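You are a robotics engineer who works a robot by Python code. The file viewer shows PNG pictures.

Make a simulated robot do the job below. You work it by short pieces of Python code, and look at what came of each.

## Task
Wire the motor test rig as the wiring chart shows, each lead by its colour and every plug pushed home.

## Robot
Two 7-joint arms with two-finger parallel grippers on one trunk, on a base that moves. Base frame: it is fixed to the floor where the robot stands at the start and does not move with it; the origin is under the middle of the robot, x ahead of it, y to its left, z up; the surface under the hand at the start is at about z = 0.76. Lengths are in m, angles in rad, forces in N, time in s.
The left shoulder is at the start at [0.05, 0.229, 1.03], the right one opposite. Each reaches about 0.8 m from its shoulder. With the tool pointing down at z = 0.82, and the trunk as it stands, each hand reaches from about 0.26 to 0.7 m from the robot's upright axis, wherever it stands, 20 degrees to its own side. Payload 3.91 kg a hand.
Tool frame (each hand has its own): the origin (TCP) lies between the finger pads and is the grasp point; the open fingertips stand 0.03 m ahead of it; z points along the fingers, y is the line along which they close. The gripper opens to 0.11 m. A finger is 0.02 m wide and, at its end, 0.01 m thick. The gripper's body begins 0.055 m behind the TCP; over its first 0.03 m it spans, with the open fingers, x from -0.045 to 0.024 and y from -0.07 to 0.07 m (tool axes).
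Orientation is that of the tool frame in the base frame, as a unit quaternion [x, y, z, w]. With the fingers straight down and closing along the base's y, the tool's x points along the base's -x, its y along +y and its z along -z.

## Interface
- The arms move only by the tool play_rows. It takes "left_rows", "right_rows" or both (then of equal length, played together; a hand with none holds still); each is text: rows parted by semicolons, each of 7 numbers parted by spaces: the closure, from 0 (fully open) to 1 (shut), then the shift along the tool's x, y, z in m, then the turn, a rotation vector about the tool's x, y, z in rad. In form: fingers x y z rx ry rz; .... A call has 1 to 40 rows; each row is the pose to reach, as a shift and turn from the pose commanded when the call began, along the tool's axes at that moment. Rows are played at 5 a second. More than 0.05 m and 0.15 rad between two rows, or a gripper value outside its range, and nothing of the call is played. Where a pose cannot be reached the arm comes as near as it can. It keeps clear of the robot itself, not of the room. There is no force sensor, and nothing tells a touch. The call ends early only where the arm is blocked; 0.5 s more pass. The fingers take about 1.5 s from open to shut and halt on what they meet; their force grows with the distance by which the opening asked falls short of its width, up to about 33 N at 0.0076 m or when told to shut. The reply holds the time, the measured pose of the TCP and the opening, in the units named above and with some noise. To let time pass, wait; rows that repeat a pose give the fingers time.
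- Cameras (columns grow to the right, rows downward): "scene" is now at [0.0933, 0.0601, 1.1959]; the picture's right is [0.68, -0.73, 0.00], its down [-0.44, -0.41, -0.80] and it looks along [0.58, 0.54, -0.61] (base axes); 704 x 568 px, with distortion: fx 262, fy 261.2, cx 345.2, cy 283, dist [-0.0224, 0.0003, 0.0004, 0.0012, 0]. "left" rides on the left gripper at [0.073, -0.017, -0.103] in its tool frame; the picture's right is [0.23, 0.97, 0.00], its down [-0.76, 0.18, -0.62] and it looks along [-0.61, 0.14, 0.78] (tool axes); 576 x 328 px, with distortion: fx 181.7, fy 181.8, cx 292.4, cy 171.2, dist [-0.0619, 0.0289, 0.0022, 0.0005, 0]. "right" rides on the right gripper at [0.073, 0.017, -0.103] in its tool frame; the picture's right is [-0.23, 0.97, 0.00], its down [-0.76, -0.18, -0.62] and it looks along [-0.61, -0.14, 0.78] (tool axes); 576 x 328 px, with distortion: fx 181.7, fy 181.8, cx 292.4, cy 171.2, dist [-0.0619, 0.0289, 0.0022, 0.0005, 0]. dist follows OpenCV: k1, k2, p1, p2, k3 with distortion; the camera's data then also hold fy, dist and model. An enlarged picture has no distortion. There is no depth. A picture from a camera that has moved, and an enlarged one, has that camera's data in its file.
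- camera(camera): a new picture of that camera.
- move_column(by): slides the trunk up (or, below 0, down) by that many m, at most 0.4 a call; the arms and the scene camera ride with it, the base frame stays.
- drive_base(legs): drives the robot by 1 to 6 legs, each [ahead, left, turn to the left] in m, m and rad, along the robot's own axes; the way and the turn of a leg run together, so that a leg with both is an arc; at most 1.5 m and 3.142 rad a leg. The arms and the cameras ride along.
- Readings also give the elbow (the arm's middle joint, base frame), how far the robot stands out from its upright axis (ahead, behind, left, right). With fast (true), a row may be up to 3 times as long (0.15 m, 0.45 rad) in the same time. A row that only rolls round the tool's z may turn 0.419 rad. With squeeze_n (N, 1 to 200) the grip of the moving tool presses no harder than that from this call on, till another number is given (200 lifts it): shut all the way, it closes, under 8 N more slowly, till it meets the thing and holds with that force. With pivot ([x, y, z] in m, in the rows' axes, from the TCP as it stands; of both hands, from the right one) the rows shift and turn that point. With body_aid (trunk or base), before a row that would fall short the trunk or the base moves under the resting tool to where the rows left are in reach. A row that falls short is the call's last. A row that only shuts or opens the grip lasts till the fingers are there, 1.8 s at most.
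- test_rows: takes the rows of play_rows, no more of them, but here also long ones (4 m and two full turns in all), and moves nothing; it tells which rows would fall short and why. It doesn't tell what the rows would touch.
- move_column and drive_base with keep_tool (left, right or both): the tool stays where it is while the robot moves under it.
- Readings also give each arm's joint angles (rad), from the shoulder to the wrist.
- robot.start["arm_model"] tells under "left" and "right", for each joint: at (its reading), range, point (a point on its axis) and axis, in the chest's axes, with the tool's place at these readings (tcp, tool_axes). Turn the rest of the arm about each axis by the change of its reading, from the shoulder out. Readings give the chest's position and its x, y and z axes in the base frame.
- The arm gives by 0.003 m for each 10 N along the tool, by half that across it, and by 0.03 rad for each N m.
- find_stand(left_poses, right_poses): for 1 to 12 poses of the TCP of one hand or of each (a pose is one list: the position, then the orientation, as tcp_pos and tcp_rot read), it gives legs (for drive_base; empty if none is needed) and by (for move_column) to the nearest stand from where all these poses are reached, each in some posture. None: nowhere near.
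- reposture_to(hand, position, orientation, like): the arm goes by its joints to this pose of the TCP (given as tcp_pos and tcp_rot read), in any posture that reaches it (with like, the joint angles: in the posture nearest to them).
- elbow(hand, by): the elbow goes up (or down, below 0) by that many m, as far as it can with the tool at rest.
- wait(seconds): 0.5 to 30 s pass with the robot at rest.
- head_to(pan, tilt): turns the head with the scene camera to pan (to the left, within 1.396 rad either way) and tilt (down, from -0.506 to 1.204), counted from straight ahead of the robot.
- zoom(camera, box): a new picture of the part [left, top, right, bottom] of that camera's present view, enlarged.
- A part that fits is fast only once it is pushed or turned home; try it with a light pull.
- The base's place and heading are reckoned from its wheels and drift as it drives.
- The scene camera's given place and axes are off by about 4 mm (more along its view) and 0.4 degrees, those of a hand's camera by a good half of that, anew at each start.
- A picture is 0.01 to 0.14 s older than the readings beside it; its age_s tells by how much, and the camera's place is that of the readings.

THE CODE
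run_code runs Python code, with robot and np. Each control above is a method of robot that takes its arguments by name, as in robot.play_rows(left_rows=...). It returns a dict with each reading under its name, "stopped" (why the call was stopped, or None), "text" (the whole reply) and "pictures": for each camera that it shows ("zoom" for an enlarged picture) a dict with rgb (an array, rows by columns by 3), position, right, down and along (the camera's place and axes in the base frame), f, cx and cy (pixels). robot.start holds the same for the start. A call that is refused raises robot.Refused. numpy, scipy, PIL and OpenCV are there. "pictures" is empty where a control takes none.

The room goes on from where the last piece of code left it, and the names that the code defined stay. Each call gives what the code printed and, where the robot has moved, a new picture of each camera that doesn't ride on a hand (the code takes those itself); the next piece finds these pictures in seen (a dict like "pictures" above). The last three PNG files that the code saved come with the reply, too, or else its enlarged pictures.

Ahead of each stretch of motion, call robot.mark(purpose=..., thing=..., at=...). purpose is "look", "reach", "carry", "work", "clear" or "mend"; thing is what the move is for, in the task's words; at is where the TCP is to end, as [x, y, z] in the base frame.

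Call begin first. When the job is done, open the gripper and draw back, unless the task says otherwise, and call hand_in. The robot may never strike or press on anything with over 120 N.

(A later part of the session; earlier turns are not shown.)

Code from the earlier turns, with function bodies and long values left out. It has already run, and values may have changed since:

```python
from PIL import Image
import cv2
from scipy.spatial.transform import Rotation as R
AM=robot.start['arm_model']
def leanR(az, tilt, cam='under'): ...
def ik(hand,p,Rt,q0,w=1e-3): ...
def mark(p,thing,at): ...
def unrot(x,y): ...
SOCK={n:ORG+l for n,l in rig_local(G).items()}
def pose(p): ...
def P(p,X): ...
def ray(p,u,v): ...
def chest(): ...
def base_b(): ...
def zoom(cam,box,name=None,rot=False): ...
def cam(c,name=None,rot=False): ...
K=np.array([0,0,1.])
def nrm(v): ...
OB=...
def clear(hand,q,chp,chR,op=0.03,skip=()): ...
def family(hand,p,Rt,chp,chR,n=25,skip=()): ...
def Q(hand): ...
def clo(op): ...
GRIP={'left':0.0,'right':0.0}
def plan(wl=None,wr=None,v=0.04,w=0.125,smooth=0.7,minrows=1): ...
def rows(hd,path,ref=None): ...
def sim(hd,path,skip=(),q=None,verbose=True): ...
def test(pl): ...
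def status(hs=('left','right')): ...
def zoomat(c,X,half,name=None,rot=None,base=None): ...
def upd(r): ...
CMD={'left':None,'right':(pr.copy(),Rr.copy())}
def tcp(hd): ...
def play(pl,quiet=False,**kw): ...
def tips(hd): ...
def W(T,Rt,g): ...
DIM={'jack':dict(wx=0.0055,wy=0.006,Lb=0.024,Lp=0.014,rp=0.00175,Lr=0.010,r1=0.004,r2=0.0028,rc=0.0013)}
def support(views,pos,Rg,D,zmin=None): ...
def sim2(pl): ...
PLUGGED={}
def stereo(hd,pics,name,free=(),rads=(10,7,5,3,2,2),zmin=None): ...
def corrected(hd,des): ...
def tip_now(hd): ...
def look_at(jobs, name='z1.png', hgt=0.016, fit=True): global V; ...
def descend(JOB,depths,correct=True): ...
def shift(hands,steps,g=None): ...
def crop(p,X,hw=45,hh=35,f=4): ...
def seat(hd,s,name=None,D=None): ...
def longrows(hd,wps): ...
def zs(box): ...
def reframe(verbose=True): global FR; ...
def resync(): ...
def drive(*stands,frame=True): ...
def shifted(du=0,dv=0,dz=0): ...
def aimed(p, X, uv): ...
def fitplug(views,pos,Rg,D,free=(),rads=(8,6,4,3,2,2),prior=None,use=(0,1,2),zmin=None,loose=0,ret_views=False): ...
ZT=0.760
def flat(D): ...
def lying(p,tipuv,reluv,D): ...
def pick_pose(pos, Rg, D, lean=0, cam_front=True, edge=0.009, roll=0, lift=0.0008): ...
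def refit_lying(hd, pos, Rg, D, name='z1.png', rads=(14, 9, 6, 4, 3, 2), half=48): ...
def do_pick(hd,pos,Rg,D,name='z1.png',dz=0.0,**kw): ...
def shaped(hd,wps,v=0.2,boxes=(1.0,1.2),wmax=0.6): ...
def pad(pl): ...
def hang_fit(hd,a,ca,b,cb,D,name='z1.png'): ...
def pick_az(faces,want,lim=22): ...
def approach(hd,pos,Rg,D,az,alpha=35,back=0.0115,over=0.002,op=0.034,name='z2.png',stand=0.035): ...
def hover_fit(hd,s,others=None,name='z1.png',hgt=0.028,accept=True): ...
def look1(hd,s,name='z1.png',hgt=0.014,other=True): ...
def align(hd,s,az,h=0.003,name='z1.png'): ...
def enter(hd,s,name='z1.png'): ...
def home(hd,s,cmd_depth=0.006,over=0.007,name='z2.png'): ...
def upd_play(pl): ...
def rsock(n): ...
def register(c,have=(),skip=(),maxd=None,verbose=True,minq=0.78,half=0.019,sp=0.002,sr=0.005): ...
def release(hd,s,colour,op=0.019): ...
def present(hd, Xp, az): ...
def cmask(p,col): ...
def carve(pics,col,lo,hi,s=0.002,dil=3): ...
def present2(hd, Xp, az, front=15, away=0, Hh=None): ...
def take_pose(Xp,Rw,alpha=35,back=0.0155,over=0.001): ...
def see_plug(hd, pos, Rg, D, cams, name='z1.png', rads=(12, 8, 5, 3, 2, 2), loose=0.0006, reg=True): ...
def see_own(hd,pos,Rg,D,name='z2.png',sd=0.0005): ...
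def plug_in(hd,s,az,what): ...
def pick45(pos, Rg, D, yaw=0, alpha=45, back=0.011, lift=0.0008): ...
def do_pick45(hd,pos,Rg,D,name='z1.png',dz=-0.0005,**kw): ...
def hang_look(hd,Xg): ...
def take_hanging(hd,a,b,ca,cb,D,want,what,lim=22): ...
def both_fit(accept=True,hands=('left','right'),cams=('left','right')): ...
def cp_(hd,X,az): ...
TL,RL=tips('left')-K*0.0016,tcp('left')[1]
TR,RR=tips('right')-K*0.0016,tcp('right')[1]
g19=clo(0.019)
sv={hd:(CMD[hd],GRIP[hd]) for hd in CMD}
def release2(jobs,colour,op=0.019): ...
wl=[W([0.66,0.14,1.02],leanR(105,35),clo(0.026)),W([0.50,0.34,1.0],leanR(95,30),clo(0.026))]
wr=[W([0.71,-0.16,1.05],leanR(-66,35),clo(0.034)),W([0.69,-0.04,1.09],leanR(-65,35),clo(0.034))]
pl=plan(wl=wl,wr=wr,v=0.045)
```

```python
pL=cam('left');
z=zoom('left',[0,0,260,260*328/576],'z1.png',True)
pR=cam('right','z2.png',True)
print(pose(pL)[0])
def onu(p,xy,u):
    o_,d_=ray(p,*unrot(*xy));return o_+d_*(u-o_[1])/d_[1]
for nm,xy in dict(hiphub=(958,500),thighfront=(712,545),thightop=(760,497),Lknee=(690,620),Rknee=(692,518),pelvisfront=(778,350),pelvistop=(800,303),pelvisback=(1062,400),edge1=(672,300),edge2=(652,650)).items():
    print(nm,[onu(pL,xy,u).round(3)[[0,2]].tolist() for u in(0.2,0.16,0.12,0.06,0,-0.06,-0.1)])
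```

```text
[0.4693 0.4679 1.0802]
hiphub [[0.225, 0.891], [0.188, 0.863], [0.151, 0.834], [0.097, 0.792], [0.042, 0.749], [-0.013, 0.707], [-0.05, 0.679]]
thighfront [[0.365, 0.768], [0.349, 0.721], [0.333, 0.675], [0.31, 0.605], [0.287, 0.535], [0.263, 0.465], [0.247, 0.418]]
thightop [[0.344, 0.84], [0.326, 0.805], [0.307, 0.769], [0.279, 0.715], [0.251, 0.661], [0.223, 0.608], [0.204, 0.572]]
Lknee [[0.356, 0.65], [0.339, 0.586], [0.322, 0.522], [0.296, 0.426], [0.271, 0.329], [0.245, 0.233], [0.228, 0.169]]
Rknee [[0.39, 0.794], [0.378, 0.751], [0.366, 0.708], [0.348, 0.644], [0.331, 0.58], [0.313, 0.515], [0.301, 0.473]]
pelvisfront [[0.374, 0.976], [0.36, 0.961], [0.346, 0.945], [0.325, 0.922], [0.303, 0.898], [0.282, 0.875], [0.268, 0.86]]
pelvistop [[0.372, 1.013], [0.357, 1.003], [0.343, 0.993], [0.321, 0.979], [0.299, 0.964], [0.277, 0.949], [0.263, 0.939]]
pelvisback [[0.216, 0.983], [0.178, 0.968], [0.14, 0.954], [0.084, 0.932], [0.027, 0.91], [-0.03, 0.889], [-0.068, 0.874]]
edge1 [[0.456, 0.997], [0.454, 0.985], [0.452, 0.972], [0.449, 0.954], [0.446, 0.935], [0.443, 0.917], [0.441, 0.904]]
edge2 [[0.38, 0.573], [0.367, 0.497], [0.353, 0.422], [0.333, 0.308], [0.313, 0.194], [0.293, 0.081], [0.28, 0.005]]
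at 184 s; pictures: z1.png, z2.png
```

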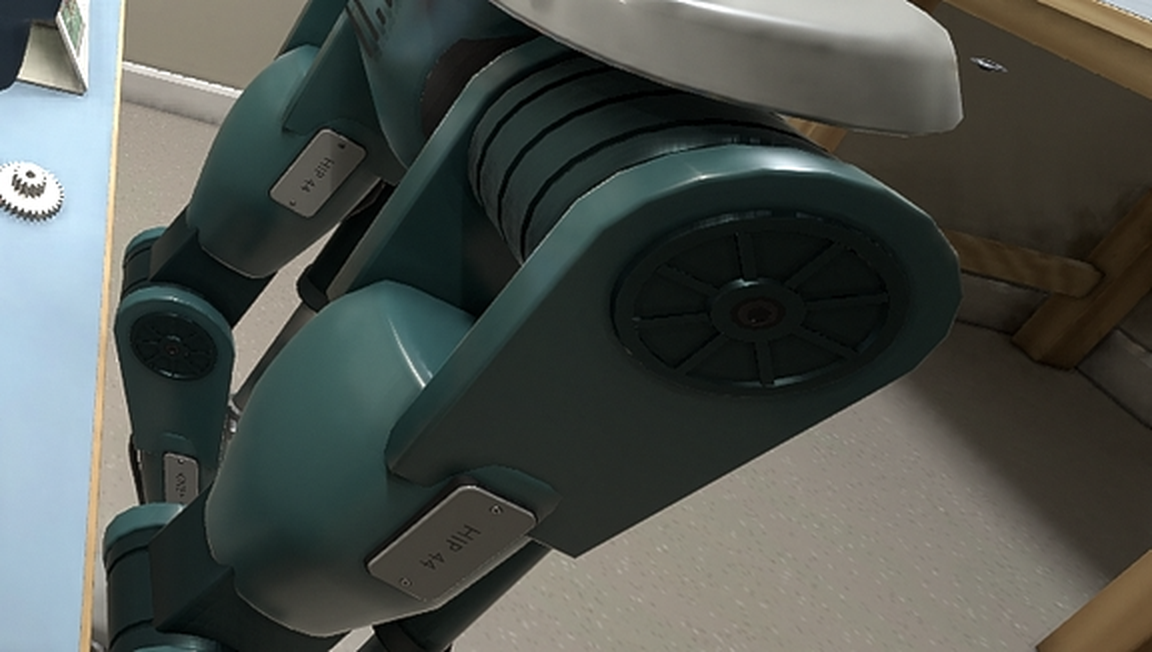

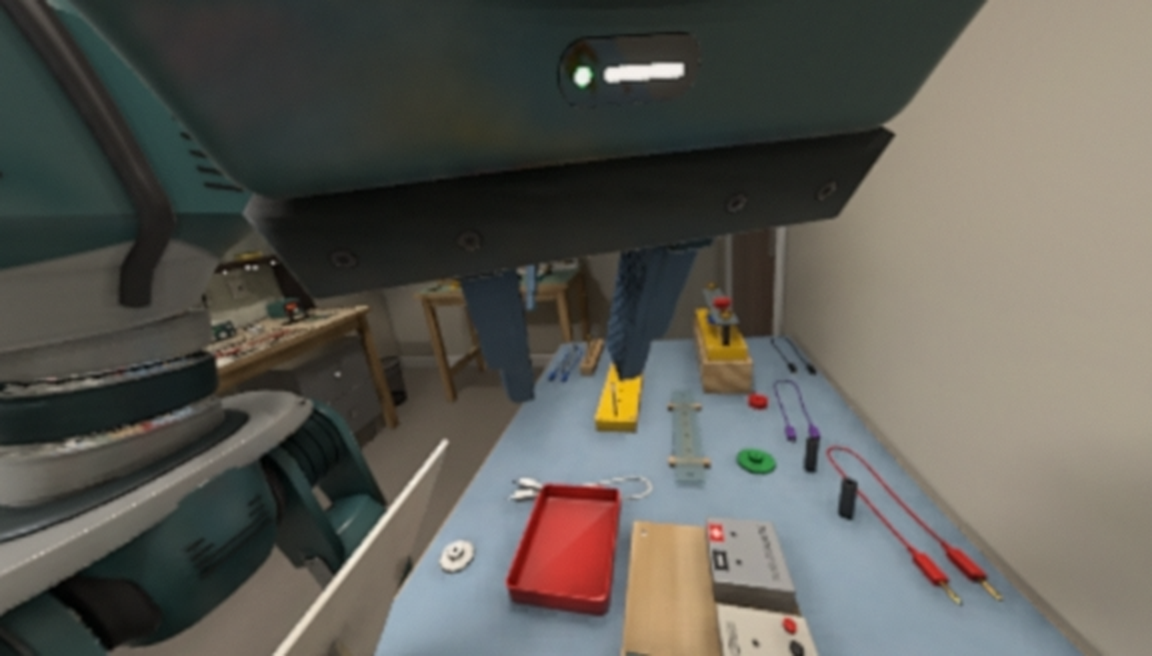

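```python
def onu2(p,xy,u):
    H_,W_=p['rgb'].shape[:2]
    o_,d_=ray(p,*unrot(*xy));return o_+d_*(u-o_[1])/d_[1]
print(z['rgb'].shape)
for nm,xy in dict(hub=(757,313),fc=(388,465),rc=(573,557),top=(760,150),back=(960,280),ft=(580,195),bk2=(915,370)).items():
    X=onu2(z,xy,0.211);print(nm,(X-[0.236,0,0]).round(3))
for nm,xy,u in [('rkneehub',(170,347),-0.09),('rkneehub',(170,347),-0.075),('rkneefront',(112,325),-0.09),('Rplate',(318,172),-0.06),('Lplate',(452,553),0.205),('thighfront',(205,520),0.135),('thightop',(345,287),0.135),('thighmid',(245,385),0.135),('Rfc',(283,128),-0.058),('lkneefront',(105,560),0.1)]:
    X=onu2(z,xy,u);print(nm,(X-[0.236,0,0]).round(3))
```

```text
(326, 576, 3)
hub [-0.001  0.211  0.899]
fc [0.07  0.211 0.782]
rc [-0.     0.211  0.768]
top [0.023 0.211 0.956]
back [-0.038  0.211  0.93 ]
ft [0.059 0.211 0.925]
bk2 [-0.044  0.211  0.894]
rkneehub [ 0.074 -0.09   0.484]
rkneehub [ 0.078 -0.075  0.5  ]
rkneefront [ 0.126 -0.09   0.487]
Rplate [ 0.027 -0.06   0.725]
Lplate [0.03  0.205 0.74 ]
thighfront [0.09  0.135 0.605]
thightop [0.074 0.135 0.797]
thighmid [0.097 0.135 0.716]
Rfc [ 0.06  -0.058  0.755]
lkneefront [0.122 0.1   0.48 ]
at 184 s; pictures: none, as the robot has not moved
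```

```python
def legpts(cz):
    hz=cz-0.371;half=min((hz-0.07)/2,0.4215);a=np.arccos(half/0.422);al=np.array([np.sin(a),0,-np.cos(a)]);ac=np.array([np.cos(a),0,np.sin(a)]);pts=[]
    th=np.linspace(0,2*np.pi,24,endpoint=False)
    for sg in(1,-1):
        H0=np.array([0,0,hz]);y=np.array([0,sg,0.])
        for s_,r_ in[(0.12,0.06),(0.15,0.07),(0.18,0.07),(0.21,0.07),(0.25,0.062),(0.3,0.05),(0.36,0.05),(0.42,0.055)]:
            pts+=[H0+al*s_+y*0.135+r_*(np.cos(t)*ac+np.sin(t)*y) for t in th]
        for s_ in np.linspace(0,0.135,10): pts+=[H0+al*s_+ac*(0.06-0.01*s_/0.135)+y*yy for yy in(0.06,0.212)]
        pts+=[H0+0.062*np.array([np.cos(t),0,np.sin(t)])+y*0.214 for t in th]
        pts+=[H0+np.array([0.085,sg*0.1,0.08]),H0+np.array([0.06,sg*0.215,0.07]),H0+np.array([0.09,sg*0.05,0.0])]
    return np.array(pts)
def vmax(hdg,czs):
    e=[]
    for cz in czs:
        Pn=legpts(cz);m=(Pn[:,2]>0.63)&(Pn[:,2]<0.78);e.append((Pn[m]@[np.cos(hdg),-np.sin(hdg),0]).max())
    return 0.415-max(e)
for dg in(0,-15,-25,-35,-45,-60,-75,-90):
    hg=np.radians(dg);o_=0.053*np.cos(hg)-0.229*np.sin(hg)
    print(dg,[ (round(vmax(hg,[cz]),3)) for cz in(1.27,1.22,1.18,1.14,1.1,1.06,1.02)],'shoulder max %.3f'%(vmax(hg,np.linspace(1.06,1.27,8))+o_))
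print(AM['left']['range'])
def chest_at(st,cz):
    Rz=R.from_euler('z',st[2]).as_matrix();return np.array([st[0],st[1],cz])+Rz@[0.003,0,0],Rz
```

```text
0 [np.float64(0.307), np.float64(0.262), np.float64(0.252), np.float64(0.239), np.float64(0.248), np.float64(0.289), np.float64(0.323)] shoulder max 0.295
-15 [np.float64(0.273), np.float64(0.23), np.float64(0.22), np.float64(0.208), np.float64(0.216), np.float64(0.245), np.float64(0.271)] shoulder max 0.321
-25 [np.float64(0.253), np.float64(0.213), np.float64(0.203), np.float64(0.193), np.float64(0.201), np.float64(0.218), np.float64(0.242)] shoulder max 0.339
-35 [np.float64(0.232), np.float64(0.2), np.float64(0.191), np.float64(0.185), np.float64(0.192), np.float64(0.196), np.float64(0.218)] shoulder max 0.357
-45 [np.float64(0.212), np.float64(0.192), np.float64(0.182), np.float64(0.182), np.float64(0.178), np.float64(0.181), np.float64(0.2)] shoulder max 0.376
-60 [np.float64(0.194), np.float64(0.182), np.float64(0.177), np.float64(0.173), np.float64(0.17), np.float64(0.172), np.float64(0.185)] shoulder max 0.394
-75 [np.float64(0.191), np.float64(0.185), np.float64(0.182), np.float64(0.18), np.float64(0.178), np.float64(0.179), np.float64(0.186)] shoulder max 0.413
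-90 [np.float64(0.203), np.float64(0.203), np.float64(0.201), np.float64(0.201), np.float64(0.201), np.float64(0.2), np.float64(0.2)] shoulder max 0.429
[[-1.15192, 2.96706], [-0.40143, 2.56563], [-2.56563, 2.56563], [0.03491, 2.51327], [-2.86234, 2.86234], [-2.00713, 2.00713], [-3.00197, 3.00197]]
at 184 s; pictures: none, as the robot has not moved
```

```python
register('scene')
ps_=zoomat('scene',np.array([0.925,0.40,0.766]),40,'z1.png')
pw_=zoomat('scene',np.array([0.56,0.23,0.766]),59,'z2.png')
pl_=zoomat('left',np.array([0.925,0.38,0.766]),48,'z3.png')
for X in([0.908,0.365,0.766],[0.941,0.365,0.766]): print(P(ps_,np.array(X)))
print(DIM)
```

```text
scene reg shift mm [ 0.5 -1.1 -0.3] deg [0.06 0.02 0.02] V+(0.94,0.1px) S+(0.94,0.1px) S-(0.95,0.1px) PAD(0.98,0.1px) SHOULDER(0.99,0.1px) WRIST(0.90,0.1px) JAW(0.99,0.1px) LAMP(0.99,0.1px)
[435.2844 319.7916]
[458.9848 255.7604]
{'jack': {'wx': 0.0057, 'wy': 0.0057, 'Lb': 0.0257, 'Lp': 0.0137, 'rp': 0.0018, 'Lr': 0.009, 'r1': 0.00415, 'r2': 0.0027, 'rc': 0.0013}, 'dc': {'wx': 0.0059, 'wy': 0.0059, 'Lb': 0.025, 'Lp': 0.0099, 'rp': 0.00275, 'Lr': 0.009, 'r1': 0.0042, 'r2': 0.0028, 'rc': 0.0013}}
at 184 s; pictures: z1.png, z2.png, z3.png
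```

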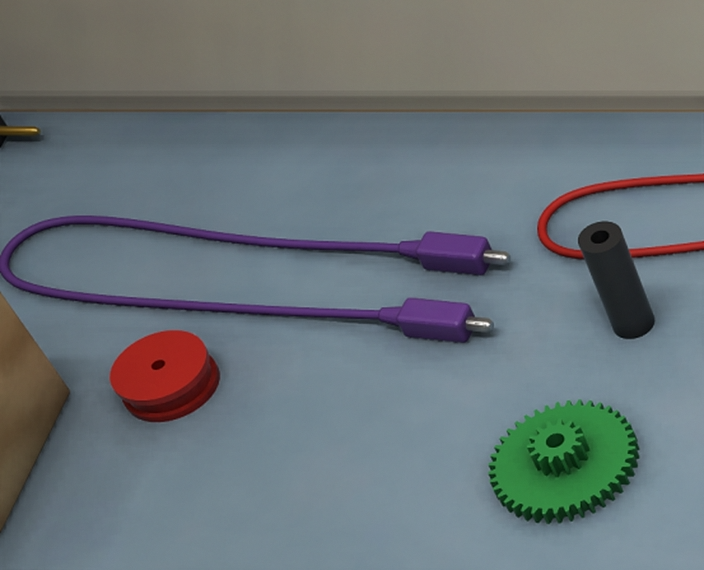

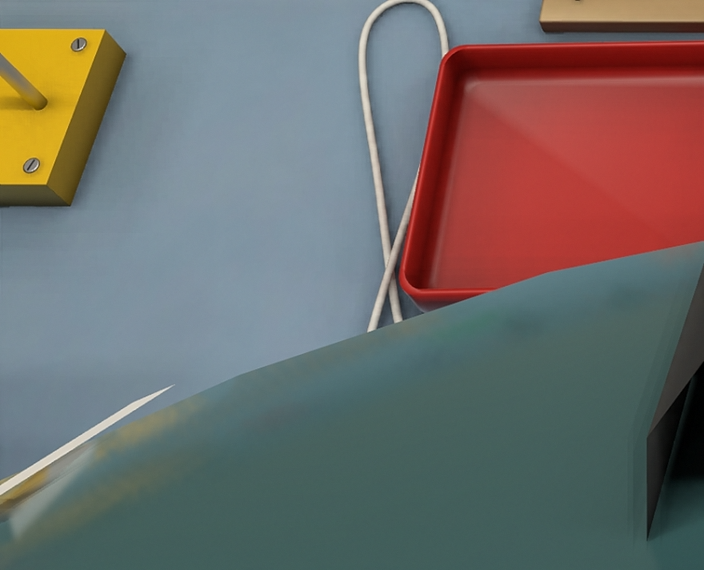

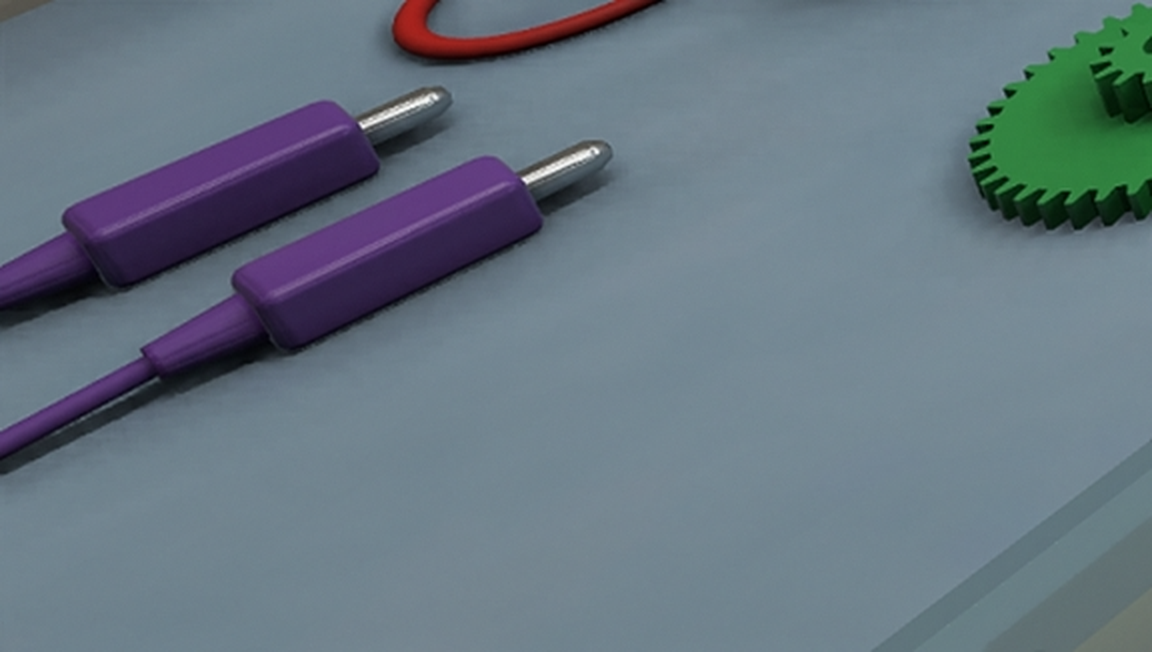

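```python
D=DIM['dc']
pos,Rg,L_=lying(ps_,(494,326),(380,315),D);print(pos,Rg[:,2],L_)
o=fitplug([(ps_,pose(ps_),[])],pos,Rg,D,rads=(6,4,3,2,2),prior=flat(D));pos,Rg=o[0],o[1];print(pos,Rg[:,2],support(o[3],*o[:3]))
PUR=(pos,Rg)
def cyl(v,u,r,h_): return np.array([[v+r*np.cos(t),u+r*np.sin(t),z_] for t in np.linspace(0,6.28,8,endpoint=False) for z_ in np.linspace(ZT,ZT+h_,5)])
OB['spacer1']=cyl(0.905,0.29,0.007,0.046);OB['spacer2']=cyl(0.91,0.215,0.007,0.046)
OB['wall']=np.array([[1.03,u_,z_] for u_ in np.arange(-0.8,0.9,0.02) for z_ in np.arange(0.77,1.3,0.02)])
def margin(hd,q):
    rg=np.array(AM[hd]['range']);return np.minimum(q-rg[:,0],rg[:,1]-q).min()
def stand_search(hd,p,Rt,hs,us,czs,q0,dv=0.015):
    out=[]
    for dg in hs:
        hg=np.radians(dg)
        for cz in czs:
            v_=vmax(hg,np.linspace(cz,1.27,6))-dv
            for u_ in us:
                chp,chR=chest_at((v_,u_,hg),cz);q,e=ik(hd,chR.T@(p-chp),chR.T@Rt,np.array(q0))
                if e<1e-3: out.append((dg,round(v_,3),u_,cz,q.round(2),round(margin(hd,q),2),clear(hd,q,chp,chR)[0]))
    return out
for cf in(True,False):
    T,Rt=pick_pose(pos,Rg,D,cam_front=cf)
    chp,chR=chest_at((0.17,0.22,np.radians(-35)),1.1)
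    for c_,q_,e_ in family('left',T-0.03*Rt[:,2],Rt,chp,chR,n=12)[::2]: print(cf,c_,q_.round(2),e_.round(2))
print(Q('left'))
```

```text
[0.9063 0.3524 0.7659] [-0.12   -0.9928  0.    ] 0.04539477742185358
[0.9065 0.3522 0.7659] [-0.1225 -0.9925 -0.    ] 0.8741594332076044
True (0.072, 'wall', 'wrist') [ 1.54  0.93 -2.05  0.83  1.91 -1.2   1.9 ] [0.64 0.46 1.08]
True (0.072, 'wall', 'wrist') [ 1.44  0.16  1.83  0.83 -1.64 -1.31  1.06] [0.63 0.26 1.06]
True (0.072, 'wall', 'wrist') [ 1.15  0.94 -1.19  0.83  1.37 -1.43  1.92] [0.63 0.47 1.03]
True (0.051, 'post1', 'elb') [ 0.85  0.67 -0.16  0.83  0.56 -1.72  1.72] [0.62 0.42 0.95]
False (0.072, 'wall', 'wrist') [1.72 0.35 2.54 0.83 0.66 1.02 1.23] [0.65 0.31 1.13]
False (0.072, 'wall', 'wrist') [1.36 0.15 1.65 0.83 1.69 1.4  1.07] [0.63 0.26 1.04]
False (0.072, 'wall', 'wrist') [1.16 0.18 1.2  0.83 2.16 1.59 1.14] [0.62 0.28 0.99]
False (0.031, 'post1', 'elb') [ 0.86  0.49  0.25  0.83  0.11 -1.78 -1.6 ] [0.61 0.38 0.94]
[ 1.855  1.934 -2.08   2.213  1.848 -1.257 -1.274]
at 184 s; pictures: none, as the robot has not moved
```

```python
def back_to_now(st,dz,p,Rt):
    # pose that, riding along from the present stand to st and sinking by dz, ends at (p,Rt)
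    b=base_b();Rz=R.from_euler('z',b[2]-st[2]).as_matrix()
    return Rz@(np.asarray(p)-[st[0],st[1],0])+[b[0],b[1],dz],Rz@Rt
def ride(qs,st,cz0=None,cz1=None,b0=None,op=0.03,n=9):
    b0=base_b() if b0 is None else np.array(b0);cz0=chest()[0][2] if cz0 is None else cz0;st=np.array(st,float);t=st[2]-b0[2]
    d=R.from_euler('z',-b0[2]).as_matrix()[:2,:2]@(st[:2]-b0[:2])
    M=lambda t_,s_:np.eye(2)*s_ if abs(t_)<1e-4 else np.array([[np.sin(t_*s_),-(1-np.cos(t_*s_))],[1-np.cos(t_*s_),np.sin(t_*s_)]])/t_
    a=np.linalg.solve(M(t,1),d);S=[]
    for s_ in np.linspace(0,1,n): S.append((np.r_[b0[:2]+R.from_euler('z',b0[2]).as_matrix()[:2,:2]@M(t,s_)@a,b0[2]+t*s_],cz0))
    if cz1 is not None: S+=[(st,c_) for c_ in np.linspace(cz0,cz1,5)[1:]]
    for hd,q in qs.items():
        w={}
        for i,(s_,c_) in enumerate(S):
            for cc,nn,kk in clear(hd,q,*chest_at(s_,c_),op)[:3]:
                if cc<w.get((nn,kk),(9,))[0]: w[nn,kk]=(cc,i)
        print(hd,'ride',sorted((v,k) for k,v in w.items())[:3])
    print('legs spare',round(min(vmax(s_[2],[c_])-s_[0] for s_,c_ in S),3))
stP=(0.168,0.22,np.radians(-35));dzc=0.16
T,Rt=pick_pose(*PUR,D)
eL=back_to_now(stP,dzc,*W(T+K*0.06,Rt,0)[:2]);eR=back_to_now(stP,dzc,*W([0.57,0.20,0.90],leanR(-115,35),0)[:2])
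print(eL[0],eR[0])
p0,R0=tcp('left');rv=R.from_matrix(R0.T@eL[1]).as_rotvec();print('turn in tool',np.degrees(rv))
mid=leanR(95,15)@R.from_euler('z',1.2).as_matrix()
wl=[((p0+eL[0])/2+K*0.02,mid,clo(0.026)),(eL[0],eL[1],clo(0.026))];wr=[((tcp('right')[0]+eR[0])/2,R.from_matrix([tcp('right')[1],eR[1]]).mean().as_matrix(),clo(0.034)),(eR[0],eR[1],clo(0.034))]
pl=plan(wl=wl,wr=wr,v=0.045,w=0.14);qs=sim2(pl);test(pl)
ride({hd:qs[hd][-1] for hd in qs},stP,cz1=1.27-dzc)
```

```text
[0.7667 0.5288 1.0108] [0.5804 0.1953 1.0846]
turn in tool [ 40.813    8.2606 152.3161]
left 22 rows; ikerr 0.1466 q end [ 1.94  1.07 -2.54  1.62  1.   -0.81 -2.97] elbow [0.444 0.494 1.312] [((0.051, 21), ('sample', 'finger')), ((0.135, 21), ('sample', 'body')), ((0.151, 21), ('post1', 'body')), ((0.158, 16), ('post1', 'finger'))]
right 22 rows; ikerr 0.0000 q end [ 1.82 -0.05 -1.9   1.64 -1.2   0.62  2.92] elbow [ 0.59  -0.196  1.339] [((0.074, 5), ('chart', 'finger')), ((0.086, 16), ('chart', 'cam')), ((0.107, 8), ('chart', 'body')), ((0.138, 12), ('chart', 'wrist'))]
hands apart (0.16, 21, 'left', 'fore') grip distance [0.44 0.42 0.4  0.38 0.37 0.36 0.36 0.36 0.36 0.37 0.38] max 0.440
test: left hand would fall short: row 14, 15, 16, 17, 18, 19, 20, 21, 22 (row 14: joint 7 at its end (1 is at the shoulder); short by 0.015 m and 0.14 rad; another posture of the arm reaches the last pose; with body_aid the robot looks for a place from which the rows are in reach)
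left ride [((0.019, 12), ('spacer1', 'finger')), ((0.048, 1), ('sample', 'finger')), ((0.079, 12), ('spacer1', 'body'))]
right ride [((0.072, 12), ('chart', 'cam')), ((0.077, 12), ('chart', 'body')), ((0.08, 12), ('chart', 'wrist'))]
legs spare 0.014
at 184 s; pictures: scene
```

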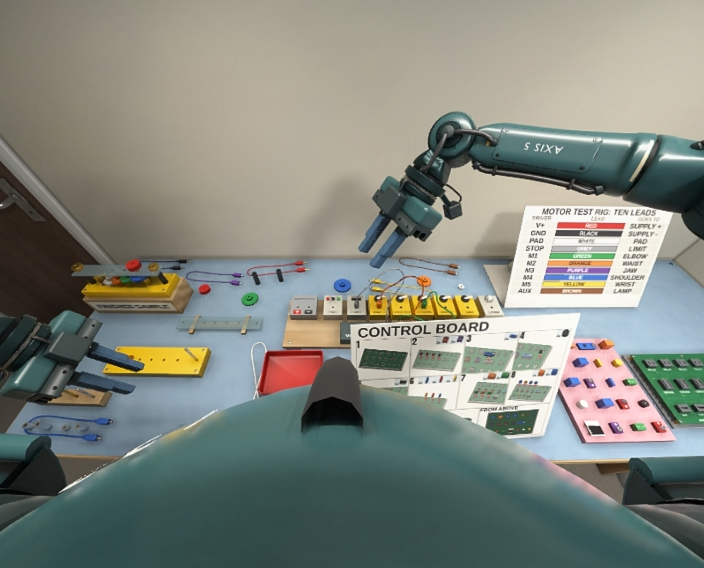

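```python
chp,chR=chest_at(stP,1.27)
for Xh in([0.62,0.22,0.95],[0.66,0.15,0.97],[0.58,0.26,0.93],[0.68,0.12,0.97]):
    Xh=np.array(Xh)
    Rl_=pick_pose(*PUR,D)[1];pl_=Xh+[-0.012,-0.09,0.345]
    ql,e=ik('left',chR.T@(pl_-chp),chR.T@Rl_,np.array([2.2,1.0,-2.05,1.6,1.9,-1.5,1.9]));print(Xh,'left',ql.round(2),round(e,4))
    for az in(-70,-90,-110,-130,-150):
        p_,R_,_=W(Xh,leanR(az,35),0);q,e=ik('right',chR.T@(p_-chp),chR.T@R_,Q('right'));print('   ',az,q.round(2),round(e,4),clear('right',q,chp,chR)[0])
```

```text
[0.62 0.22 0.95] left [ 2.48  0.67 -2.07  1.75  2.26 -1.59  2.97] 0.0
    -70 [ 1.24 -0.37 -1.57  0.75 -1.26  1.28  1.64] 0.0198 (0.053, 'chart', 'cam')
    -90 [ 1.38 -0.32 -1.83  0.91 -1.02  0.99  1.97] 0.0 (0.048, 'chart', 'cam')
    -110 [ 1.48 -0.24 -1.95  1.2  -1.17  0.66  2.53] 0.0 (0.069, 'chart', 'cam')
    -130 [ 1.78 -0.37 -2.29  1.36 -0.94  0.25  2.97] 0.0097 (0.099, 'chart', 'body')
    -150 [ 1.86 -0.37 -2.38  1.45 -0.6   0.07  2.97] 0.0527 (0.078, 'chart', 'body')
[0.66 0.15 0.97] left [ 2.35  0.44 -2.02  1.36  2.25 -1.66  2.85] 0.0
    -70 [ 1.33 -0.37 -1.57  0.53 -1.15  1.38  1.45] 0.0269 (0.046, 'chart', 'cam')
    -90 [ 1.39 -0.33 -1.77  0.63 -0.94  1.19  1.74] 0.0 (0.023, 'chart', 'cam')
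    -110 [ 1.47 -0.17 -1.86  1.03 -1.05  0.83  2.27] 0.0 (-0.002, 'chart', 'cam')
    -130 [ 1.6  -0.15 -2.02  1.27 -1.26  0.54  2.93] 0.0 (0.042, 'chart', 'cam')
    -150 [ 1.94 -0.37 -2.46  1.38 -0.55  0.13  2.97] 0.0201 (0.052, 'chart', 'body')
[0.58 0.26 0.93] left [ 2.74  0.7  -2.31  2.    2.37 -1.43  2.97] 0.0
    -70 [ 1.15 -0.37 -1.57  0.89 -1.37  1.24  1.77] 0.0121 (0.085, 'chart', 'cam')
    -90 [ 1.36 -0.32 -1.89  1.1  -1.1   0.85  2.14] 0.0 (0.089, 'chart', 'cam')
    -110 [ 1.46 -0.27 -1.99  1.34 -1.38  0.57  2.8 ] 0.0 (0.116, 'chart', 'cam')
    -130 [ 1.71 -0.37 -2.27  1.41 -0.99  0.23  2.97] 0.0325 (0.121, 'chart', 'body')
    -150 [ 1.54 -0.37 -2.07  1.54  0.9  -0.74  1.21] 0.0 (0.139, 'post1', 'finger')
[0.68 0.12 0.97] left [ 2.27  0.34 -2.    1.17  2.23 -1.7   2.78] 0.0
    -70 [ 1.34 -0.37 -1.57  0.44 -1.14  1.39  1.37] 0.0368 (0.036, 'chart', 'body')
    -90 [ 1.33 -0.37 -1.58  0.43 -1.12  1.3   1.64] 0.0055 (0.034, 'chart', 'cam')
    -110 [ 1.44 -0.18 -1.82  0.87 -1.    0.92  2.13] 0.0 (-0.006, 'chart', 'cam')
    -130 [ 1.56 -0.12 -1.99  1.15 -1.16  0.6   2.75] 0.0 (0.008, 'chart', 'cam')
    -150 [ 1.92 -0.37 -2.49  1.3  -0.56  0.17  2.97] 0.0075 (0.051, 'chart', 'body')
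at 184 s; pictures: none, as the robot has not moved
```

```python
def rollpath(hd,p1,R1,g,turns=0,n=4,via=None):
    # waypoints from the present pose to (p1,R1): the tool's z goes the short way, the roll about it gets `turns` extra full turns
    p0,R0=tcp(hd);ax=np.cross(R0[:,2],R1[:,2]);an=np.arctan2(np.linalg.norm(ax),R0[:,2]@R1[:,2]);sw=nrm(ax)*an if an>1e-6 else np.zeros(3)
    Rs=R.from_rotvec(sw).as_matrix()@R0;ro=R.from_matrix(Rs.T@R1).as_rotvec()[2]+2*np.pi*turns
    pts=[p0]+list(via or [])+[p1];out=[]
    for s_ in np.linspace(0,1,n+1)[1:]:
        pp=np.array([np.interp(s_,np.linspace(0,1,len(pts)),[x[i] for x in pts]) for i in range(3)])
        out.append((pp,R.from_rotvec(sw*s_).as_matrix()@R0@R.from_euler('z',ro*s_).as_matrix(),g))
    print('roll %.0f'%np.degrees(ro));return out
dzc=0.14
eL=back_to_now(stP,dzc,*W(T+K*0.065,Rt,0)[:2])
wl=rollpath('left',eL[0],eL[1],clo(0.026),turns=-1)
wr=[W([0.66,-0.04,1.21],leanR(-70,35),clo(0.034))]
pl=plan(wl=wl,wr=wr,v=0.045,w=0.145);qs=sim2(pl);test(pl)
ride({hd:qs[hd][-1] for hd in qs},stP,cz1=1.27-dzc)
```

```text
roll -203
Traceback (most recent call last):
  File "code119", line 15, in <module>
    pl=plan(wl=wl,wr=wr,v=0.045,w=0.145);qs=sim2(pl);test(pl)
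  File "code21", line 20, in plan
    c=np.maximum(c,np.abs(np.diff(g))/0.14);cost=np.maximum(cost,c)
                                                 ~~~~~~~~~~^^^^^^^^
ValueError: operands could not be broadcast together with shapes (240,) (60,)
at 184 s; pictures: none, as the robot has not moved
```

```python
wr=rollpath('right',*W([0.66,-0.04,1.21],leanR(-70,35),clo(0.034)))
pl=plan(wl=wl,wr=wr,v=0.045,w=0.145);qs=sim2(pl);test(pl)
ride({hd:qs[hd][-1] for hd in qs},stP,cz1=1.27-dzc)
```

```text
roll 4
left 27 rows; ikerr 0.0000 q end [ 1.67  0.93 -2.16  0.86  1.96 -1.23  1.9 ] elbow [0.488 0.466 1.278] [((0.066, 25), ('sample', 'finger')), ((0.141, 9), ('post1', 'finger')), ((0.151, 24), ('sample', 'body')), ((0.165, 19), ('post2', 'finger'))]
right 27 rows; ikerr 0.0000 q end [ 1.91  0.66 -1.65  1.68 -0.81  1.29  2.2 ] elbow [ 0.533 -0.404  1.355] [((0.098, 0), ('chart', 'finger')), ((0.136, 0), ('chart', 'body')), ((0.163, 0), ('chart', 'cam')), ((0.186, 0), ('chart', 'wrist'))]
hands apart (0.374, 26, 'left', 'upper') grip distance [0.45 0.45 0.47 0.49 0.51 0.53 0.56 0.59 0.62] max 0.632
test: left hand would fall short: row 24, 25, 26, 27 (row 24: joint 7 at its end (1 is at the shoulder); short by 0.005 m and 1.955 rad; another posture of the arm reaches the last pose; with body_aid the robot looks for a place from which the rows are in reach)
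left ride [((0.046, 12), ('spacer1', 'finger')), ((0.048, 8), ('wall', 'body')), ((0.066, 0), ('sample', 'finger'))]
right ride [((0.087, 12), ('chart', 'finger')), ((0.114, 12), ('chart', 'body')), ((0.165, 12), ('chart', 'wrist'))]
legs spare 0.018
at 184 s; pictures: scene
```

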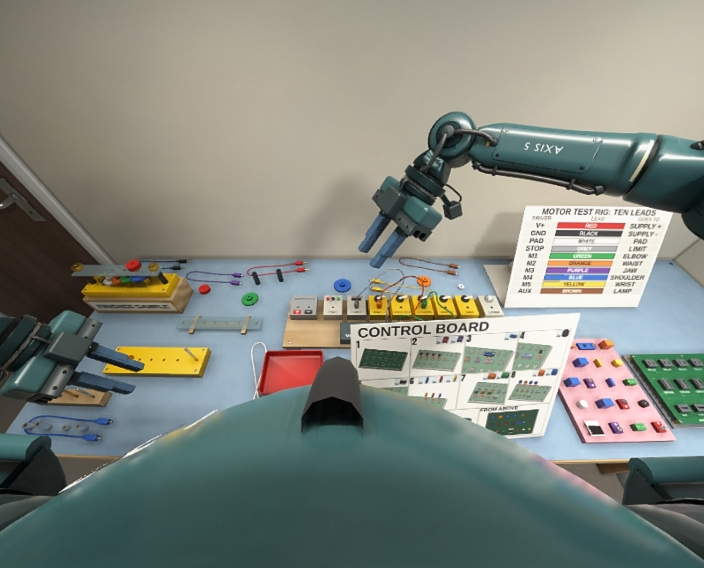

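```python
txt=rows('left',pl['left']);print('\n'.join(txt.split(';')[20:]))
```

```text
 0.76364 0.11590 0.22568 -0.03903 -0.59064 0.07838 -2.77421
 0.76364 0.12169 0.23697 -0.04099 -0.64986 0.03464 -2.90339
 0.76364 0.12749 0.24825 -0.04294 -0.71136 -0.01322 -3.03102
 0.76364 0.13326 0.25950 -0.04488 0.72296 0.06081 2.94417
 0.76364 0.13872 0.27013 -0.04672 0.71921 0.10186 2.80988
 0.76364 0.14309 0.27863 -0.04819 0.71459 0.13230 2.70238
 0.76364 0.14487 0.28210 -0.04879 0.71232 0.14417 2.65842
at 184 s; pictures: none, as the robot has not moved
```

```python
def rows(hd,path,ref=None):
    p0,R0=ref or tcp(hd);out=[];prev=np.zeros(3)
    for p,Rt,g in path:
        rv=R.from_matrix(R0.T@Rt).as_rotvec();n=np.linalg.norm(rv)
        if n>1e-6:
            alt=rv*(1-2*np.pi/n)
            if np.linalg.norm(alt-prev)<np.linalg.norm(rv-prev): rv=alt
        prev=rv;out.append(' '.join('%.5f'%x for x in np.r_[g,R0.T@(p-p0),rv]))
    return '; '.join(out)
test(pl)
txt=np.array([[float(x) for x in r_.split()] for r_ in rows('left',pl['left']).split(';')]);print(np.linalg.norm(np.diff(txt[:,4:],axis=0),axis=1).max())
```

```text
test: every row is in reach
0.15004638782723176
at 184 s; pictures: scene
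```

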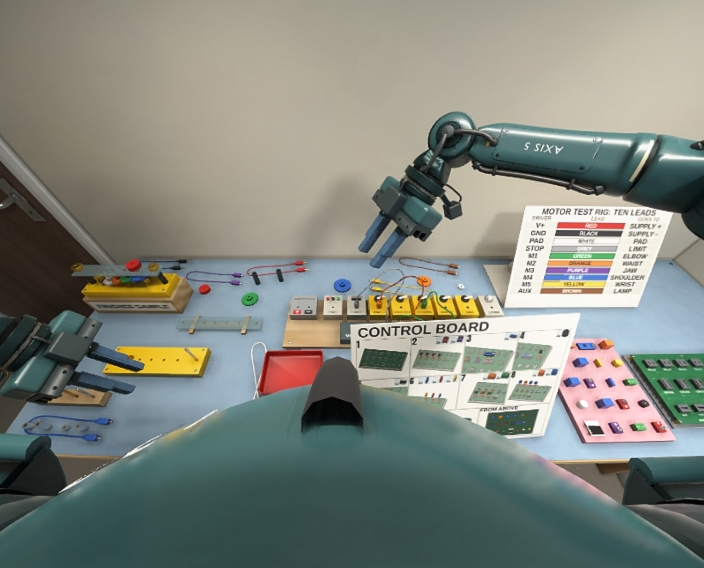

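```python
pl=plan(wl=wl,wr=wr,v=0.045,w=0.138)
mark('reach','purple lead',T+K*0.235)
play(pl)
r=drive(stP);print(r['text'][:300]);status()
cam('left','z1.png',True);
```

```text
left end err mm [-2.   0.7  0.5] cam [-2.8  0.9  0.1] deg [-0.25  0.07  0.23]
right end err mm [ 0.  -2.6  0.2] cam [ 0.3 -1.4 -0.1] deg [ 0.01 -0.25  0.16]
reframe [-2.6 -7.5] mm -0.54 deg from 7 sockets; base [ 0.1674  0.2259 -0.6149]
clock: 193.1
left_tcp_pos: [0.6853, 0.6893, 0.996]
left_tcp_rot: [0.802, -0.597, 0.001, 0.001]
left_opening: 0.0259
left_joint angles: [1.663, 0.946, -2.124, 0.874, 1.936, -1.248, 1.911]
left_elbow: [0.3968, 0.6839, 1.2745]
right_tcp_pos: [0.4738, 0.1337, 1.2342]
right_tcp_rot: [0.725, -0.62, -0.227
left tips [0.9057 0.3502 0.9663] open 0.0259 q [ 1.66  0.95 -2.12  0.87  1.94 -1.25  1.91] elbow [0.64  0.463 1.274] [(0.05, 'wall', 'body'), (0.072, 'wall', 'wrist')]
right tips [ 0.4915 -0.0546  1.2102] open 0.0338 q [ 1.92  0.66 -1.66  1.68 -0.79  1.3   2.2 ] elbow [ 0.175 -0.277  1.355] [(0.195, 'chart', 'finger'), (0.247, 'chart', 'body')]
t 193.1 chest [0.17   0.2221 1.2664]
at 193 s; pictures: scene, z1.png
```

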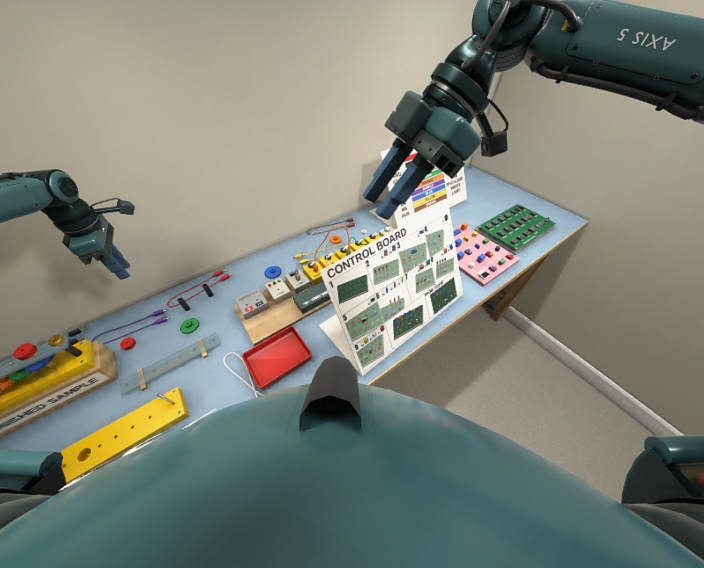

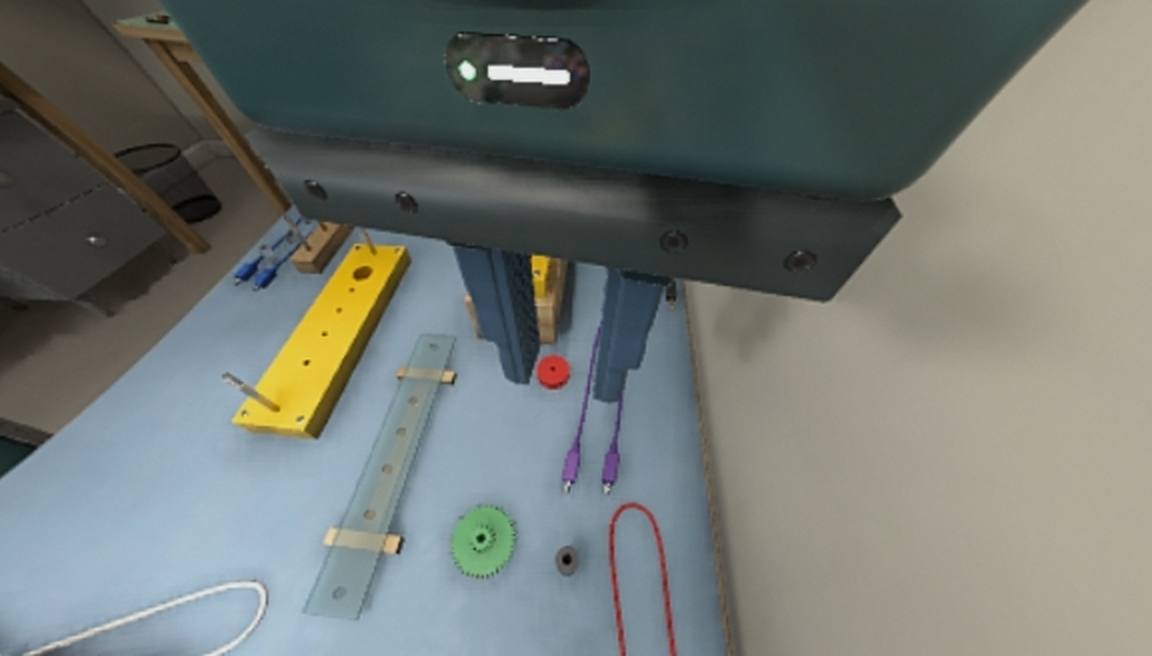

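```python
pS=cam('scene');z1=zoom('scene',[470,200,610,313],'z1.png')
pL=cam('left');im=cv2.resize(pL['rgb'],None,fx=2,fy=2,interpolation=cv2.INTER_CUBIC)
b=base_b();Pn=legpts(chest()[0][2])@R.from_euler('z',b[2]).as_matrix().T+[b[0],b[1],0]
for uv in np.atleast_2d(P(pL,Pn)): cv2.circle(im,(int(uv[0]*2),int(uv[1]*2)),1,(255,255,0),-1)
for u_ in np.arange(0.2,0.8,0.02):
    uv=P(pL,np.array([0.415,u_,0.76]));cv2.circle(im,(int(uv[0]*2),int(uv[1]*2)),1,(255,0,0),-1)
Image.fromarray(im[::-1,::-1]).save('z2.png')
```

```text
Traceback (most recent call last):
  File "code124", line 5, in <module>
    for uv in np.atleast_2d(P(pL,Pn)): cv2.circle(im,(int(uv[0]*2),int(uv[1]*2)),1,(255,255,0),-1)
                                       ~~~~~~~~~~^^^^^^^^^^^^^^^^^^^^^^^^^^^^^^^^^^^^^^^^^^^^^^^^^
cv2.error: OpenCV(4.12.0) :-1: error: (-5:Bad argument) in function 'circle'
> Overload resolution failed:
>  - Can't parse 'center'. Sequence item with index 0 has a wrong type
>  - Can't parse 'center'. Sequence item with index 0 has a wrong type
at 193 s; pictures: z1.png
```

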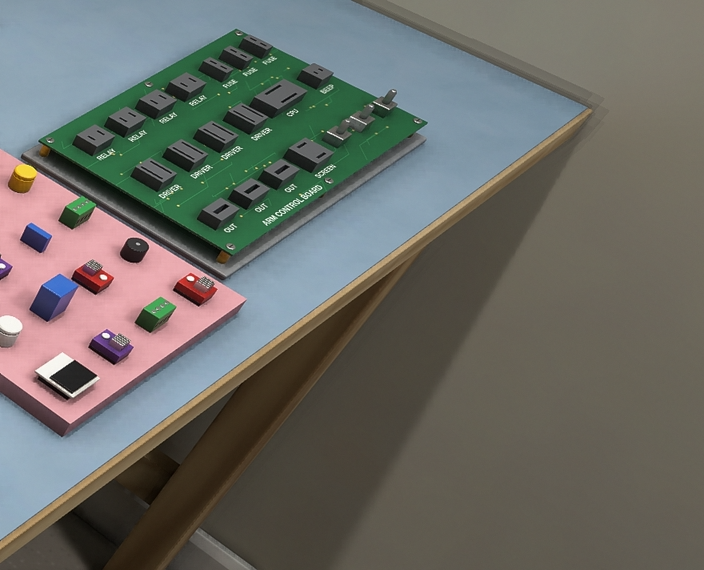

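```python
def column(by,**kw):
    r=upd(robot.move_column(by=by,**kw));resync();print('column',r.get('stopped'),r['text'][:0],'chest',chest()[0].round(4));return r
mark('reach','purple lead, first plug',T+K*0.095)
column(-0.137);status()
pos,Rg=refit_lying('left',*PUR,D,name='z1.png',rads=(24,16,9,6,4,3,2))
```

```text
column None  chest [0.1703 0.2213 1.1279]
left tips [0.9061 0.3508 0.8292] open 0.0259 q [ 1.67  0.95 -2.13  0.88  1.94 -1.25  1.91] elbow [0.642 0.466 1.137] [(0.049, 'wall', 'body'), (0.05, 'spacer1', 'finger')]
right tips [ 0.4914 -0.0538  1.0746] open 0.0338 q [ 1.93  0.66 -1.66  1.67 -0.79  1.3   2.2 ] elbow [ 0.178 -0.276  1.218] [(0.089, 'chart', 'finger'), (0.119, 'chart', 'body')]
t 195.3 chest [0.1703 0.2213 1.1279]
moved mm [ 0.3  1.3 -0. ] dir [-0.128 -0.992  0.002] support 0.77 height by size -2.0
at 195 s; pictures: scene, z1.png
```

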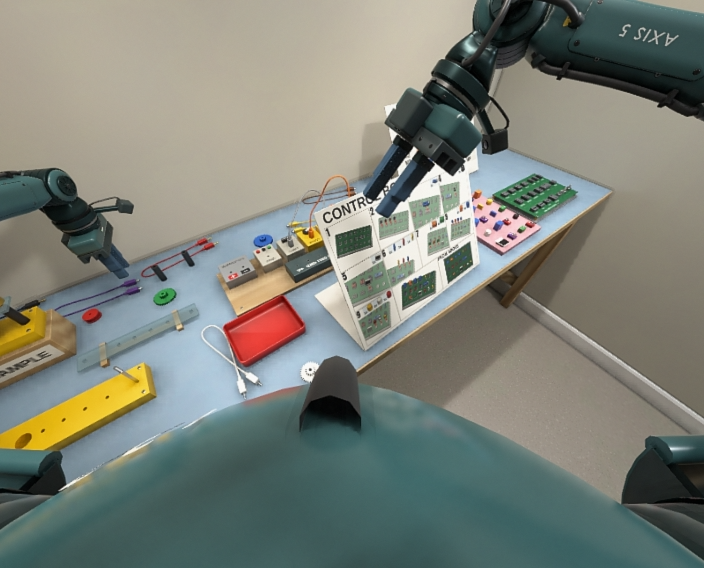

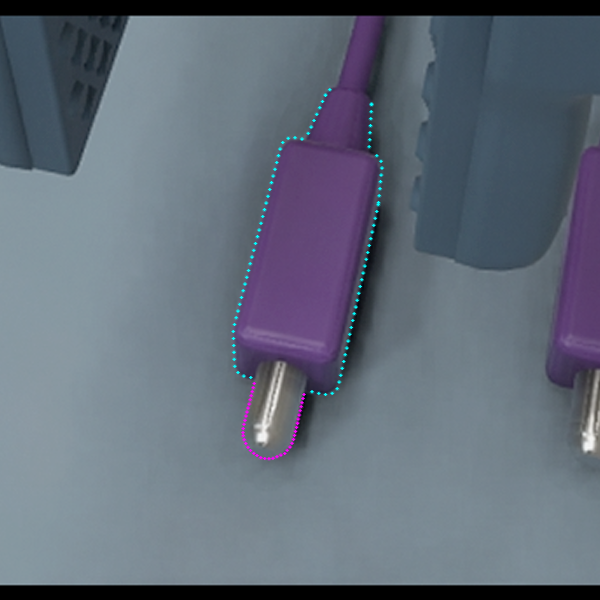

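```python
T,Rt=pick_pose(pos,Rg,D)
pl=plan(wl=[W(T+K*0.018,Rt,clo(0.026))],v=0.025);sim('left',pl['left']);test(pl)
mark('reach','purple lead, first plug',T-0.03*Rt[:,2]);play(pl)
pos,Rg=refit_lying('left',pos,Rg,D)
# the white lead, seen from here for later
register('scene');pw_=zoomat('scene',np.array([0.50,0.23,0.766]),45,'z2.png')
```

```text
left 5 rows; ikerr 0.0000 q end [ 1.54  0.9  -2.12  0.79  1.99 -1.16  1.87] elbow [0.645 0.45  1.111] [((0.042, 4), ('spacer1', 'finger')), ((0.049, 0), ('wall', 'body')), ((0.066, 4), ('spacer1', 'body')), ((0.072, 0), ('wall', 'wrist'))]
test: every row is in reach
left end err mm [-0.5 -0.7 -2.2] cam [ 0.   0.9 -1.4] deg [-0.06  0.1   0.02]
moved mm [0.3 1.3 0.1] dir [-0.131 -0.991 -0.002] support 0.74 height by size 0.4
scene reg shift mm [ 0.3  0.  -0.6] deg [-0.03 -0.01  0.  ] V+(0.93,0.0px) GND(0.94,0.1px) dPAD(0.93,0.1px) S+(0.94,0.3px) S-(0.94,0.2px) PAD(0.98,0.1px)
at 197 s; pictures: scene, z1.png, z2.png
```

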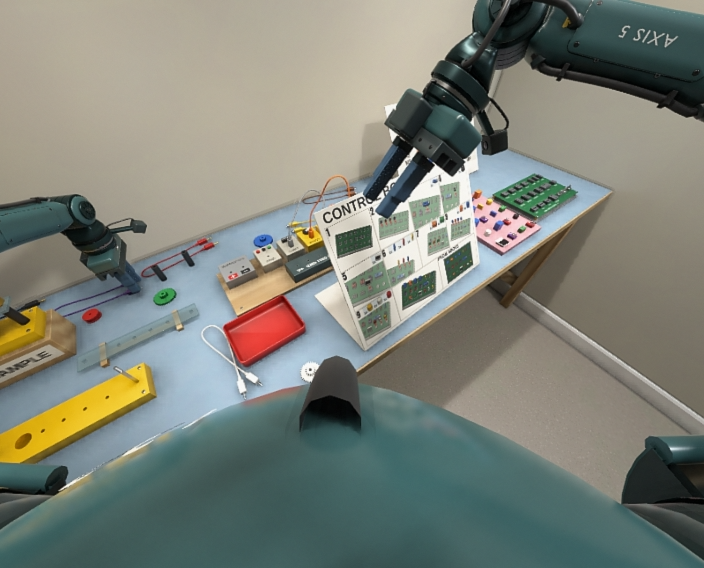

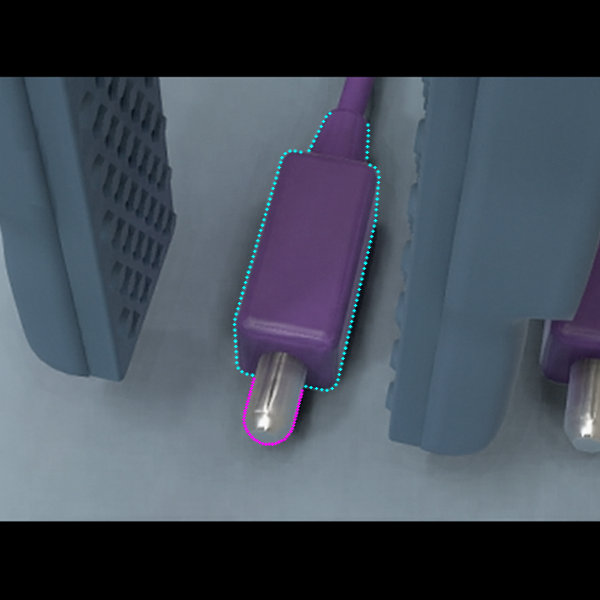

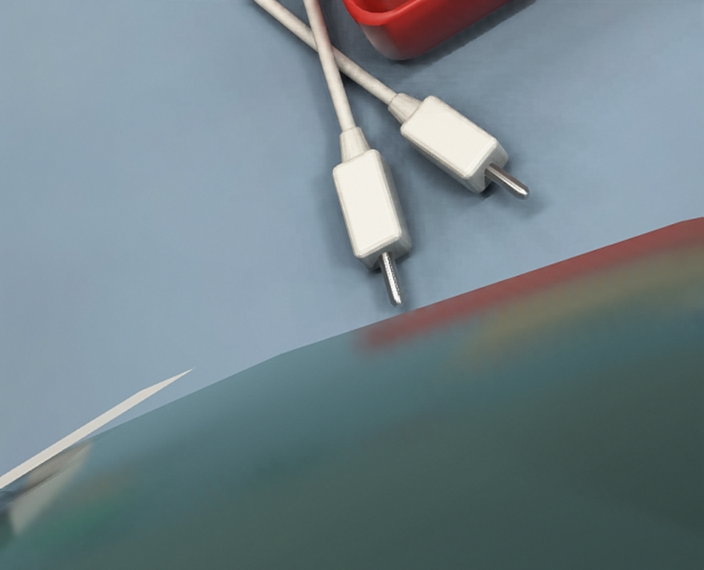

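```python
WH=[]
for t_,r_ in(((398,305),(350,130)),((527,196),(392,98))):
    a_,b_,L_=lying(pw_,t_,r_,DIM['jack']);WH.append((a_,b_));print('white',a_.round(4),b_[:,2].round(3),round(L_,4))
do_pick('left',pos,Rg,D,dz=0.0005);status(['left'])
```

```text
white [0.5028 0.2225 0.7657] [-0.993  0.116  0.   ] 0.0491
white [0.5078 0.1929 0.7657] [-0.92  -0.392  0.   ] 0.0479
left end err mm [ 0.5  0.9 -0.9] cam [ 0.   0.4 -0.2] deg [-0.16  0.04  0.17]
left held: front [-0.21  0.02 26.02] alpha 89.9 side 0.0 support 0.87 open 0.0108
left tips [0.907  0.3539 0.7613] open 0.0108 q [ 1.48  0.88 -2.08  0.74  1.98 -1.14  1.84] elbow [0.646 0.445 1.097] [(0.043, 'spacer1', 'finger'), (0.049, 'wall', 'body')]
t 198.5 chest [0.1705 0.2212 1.1279]
at 199 s; pictures: scene, z1.png
```

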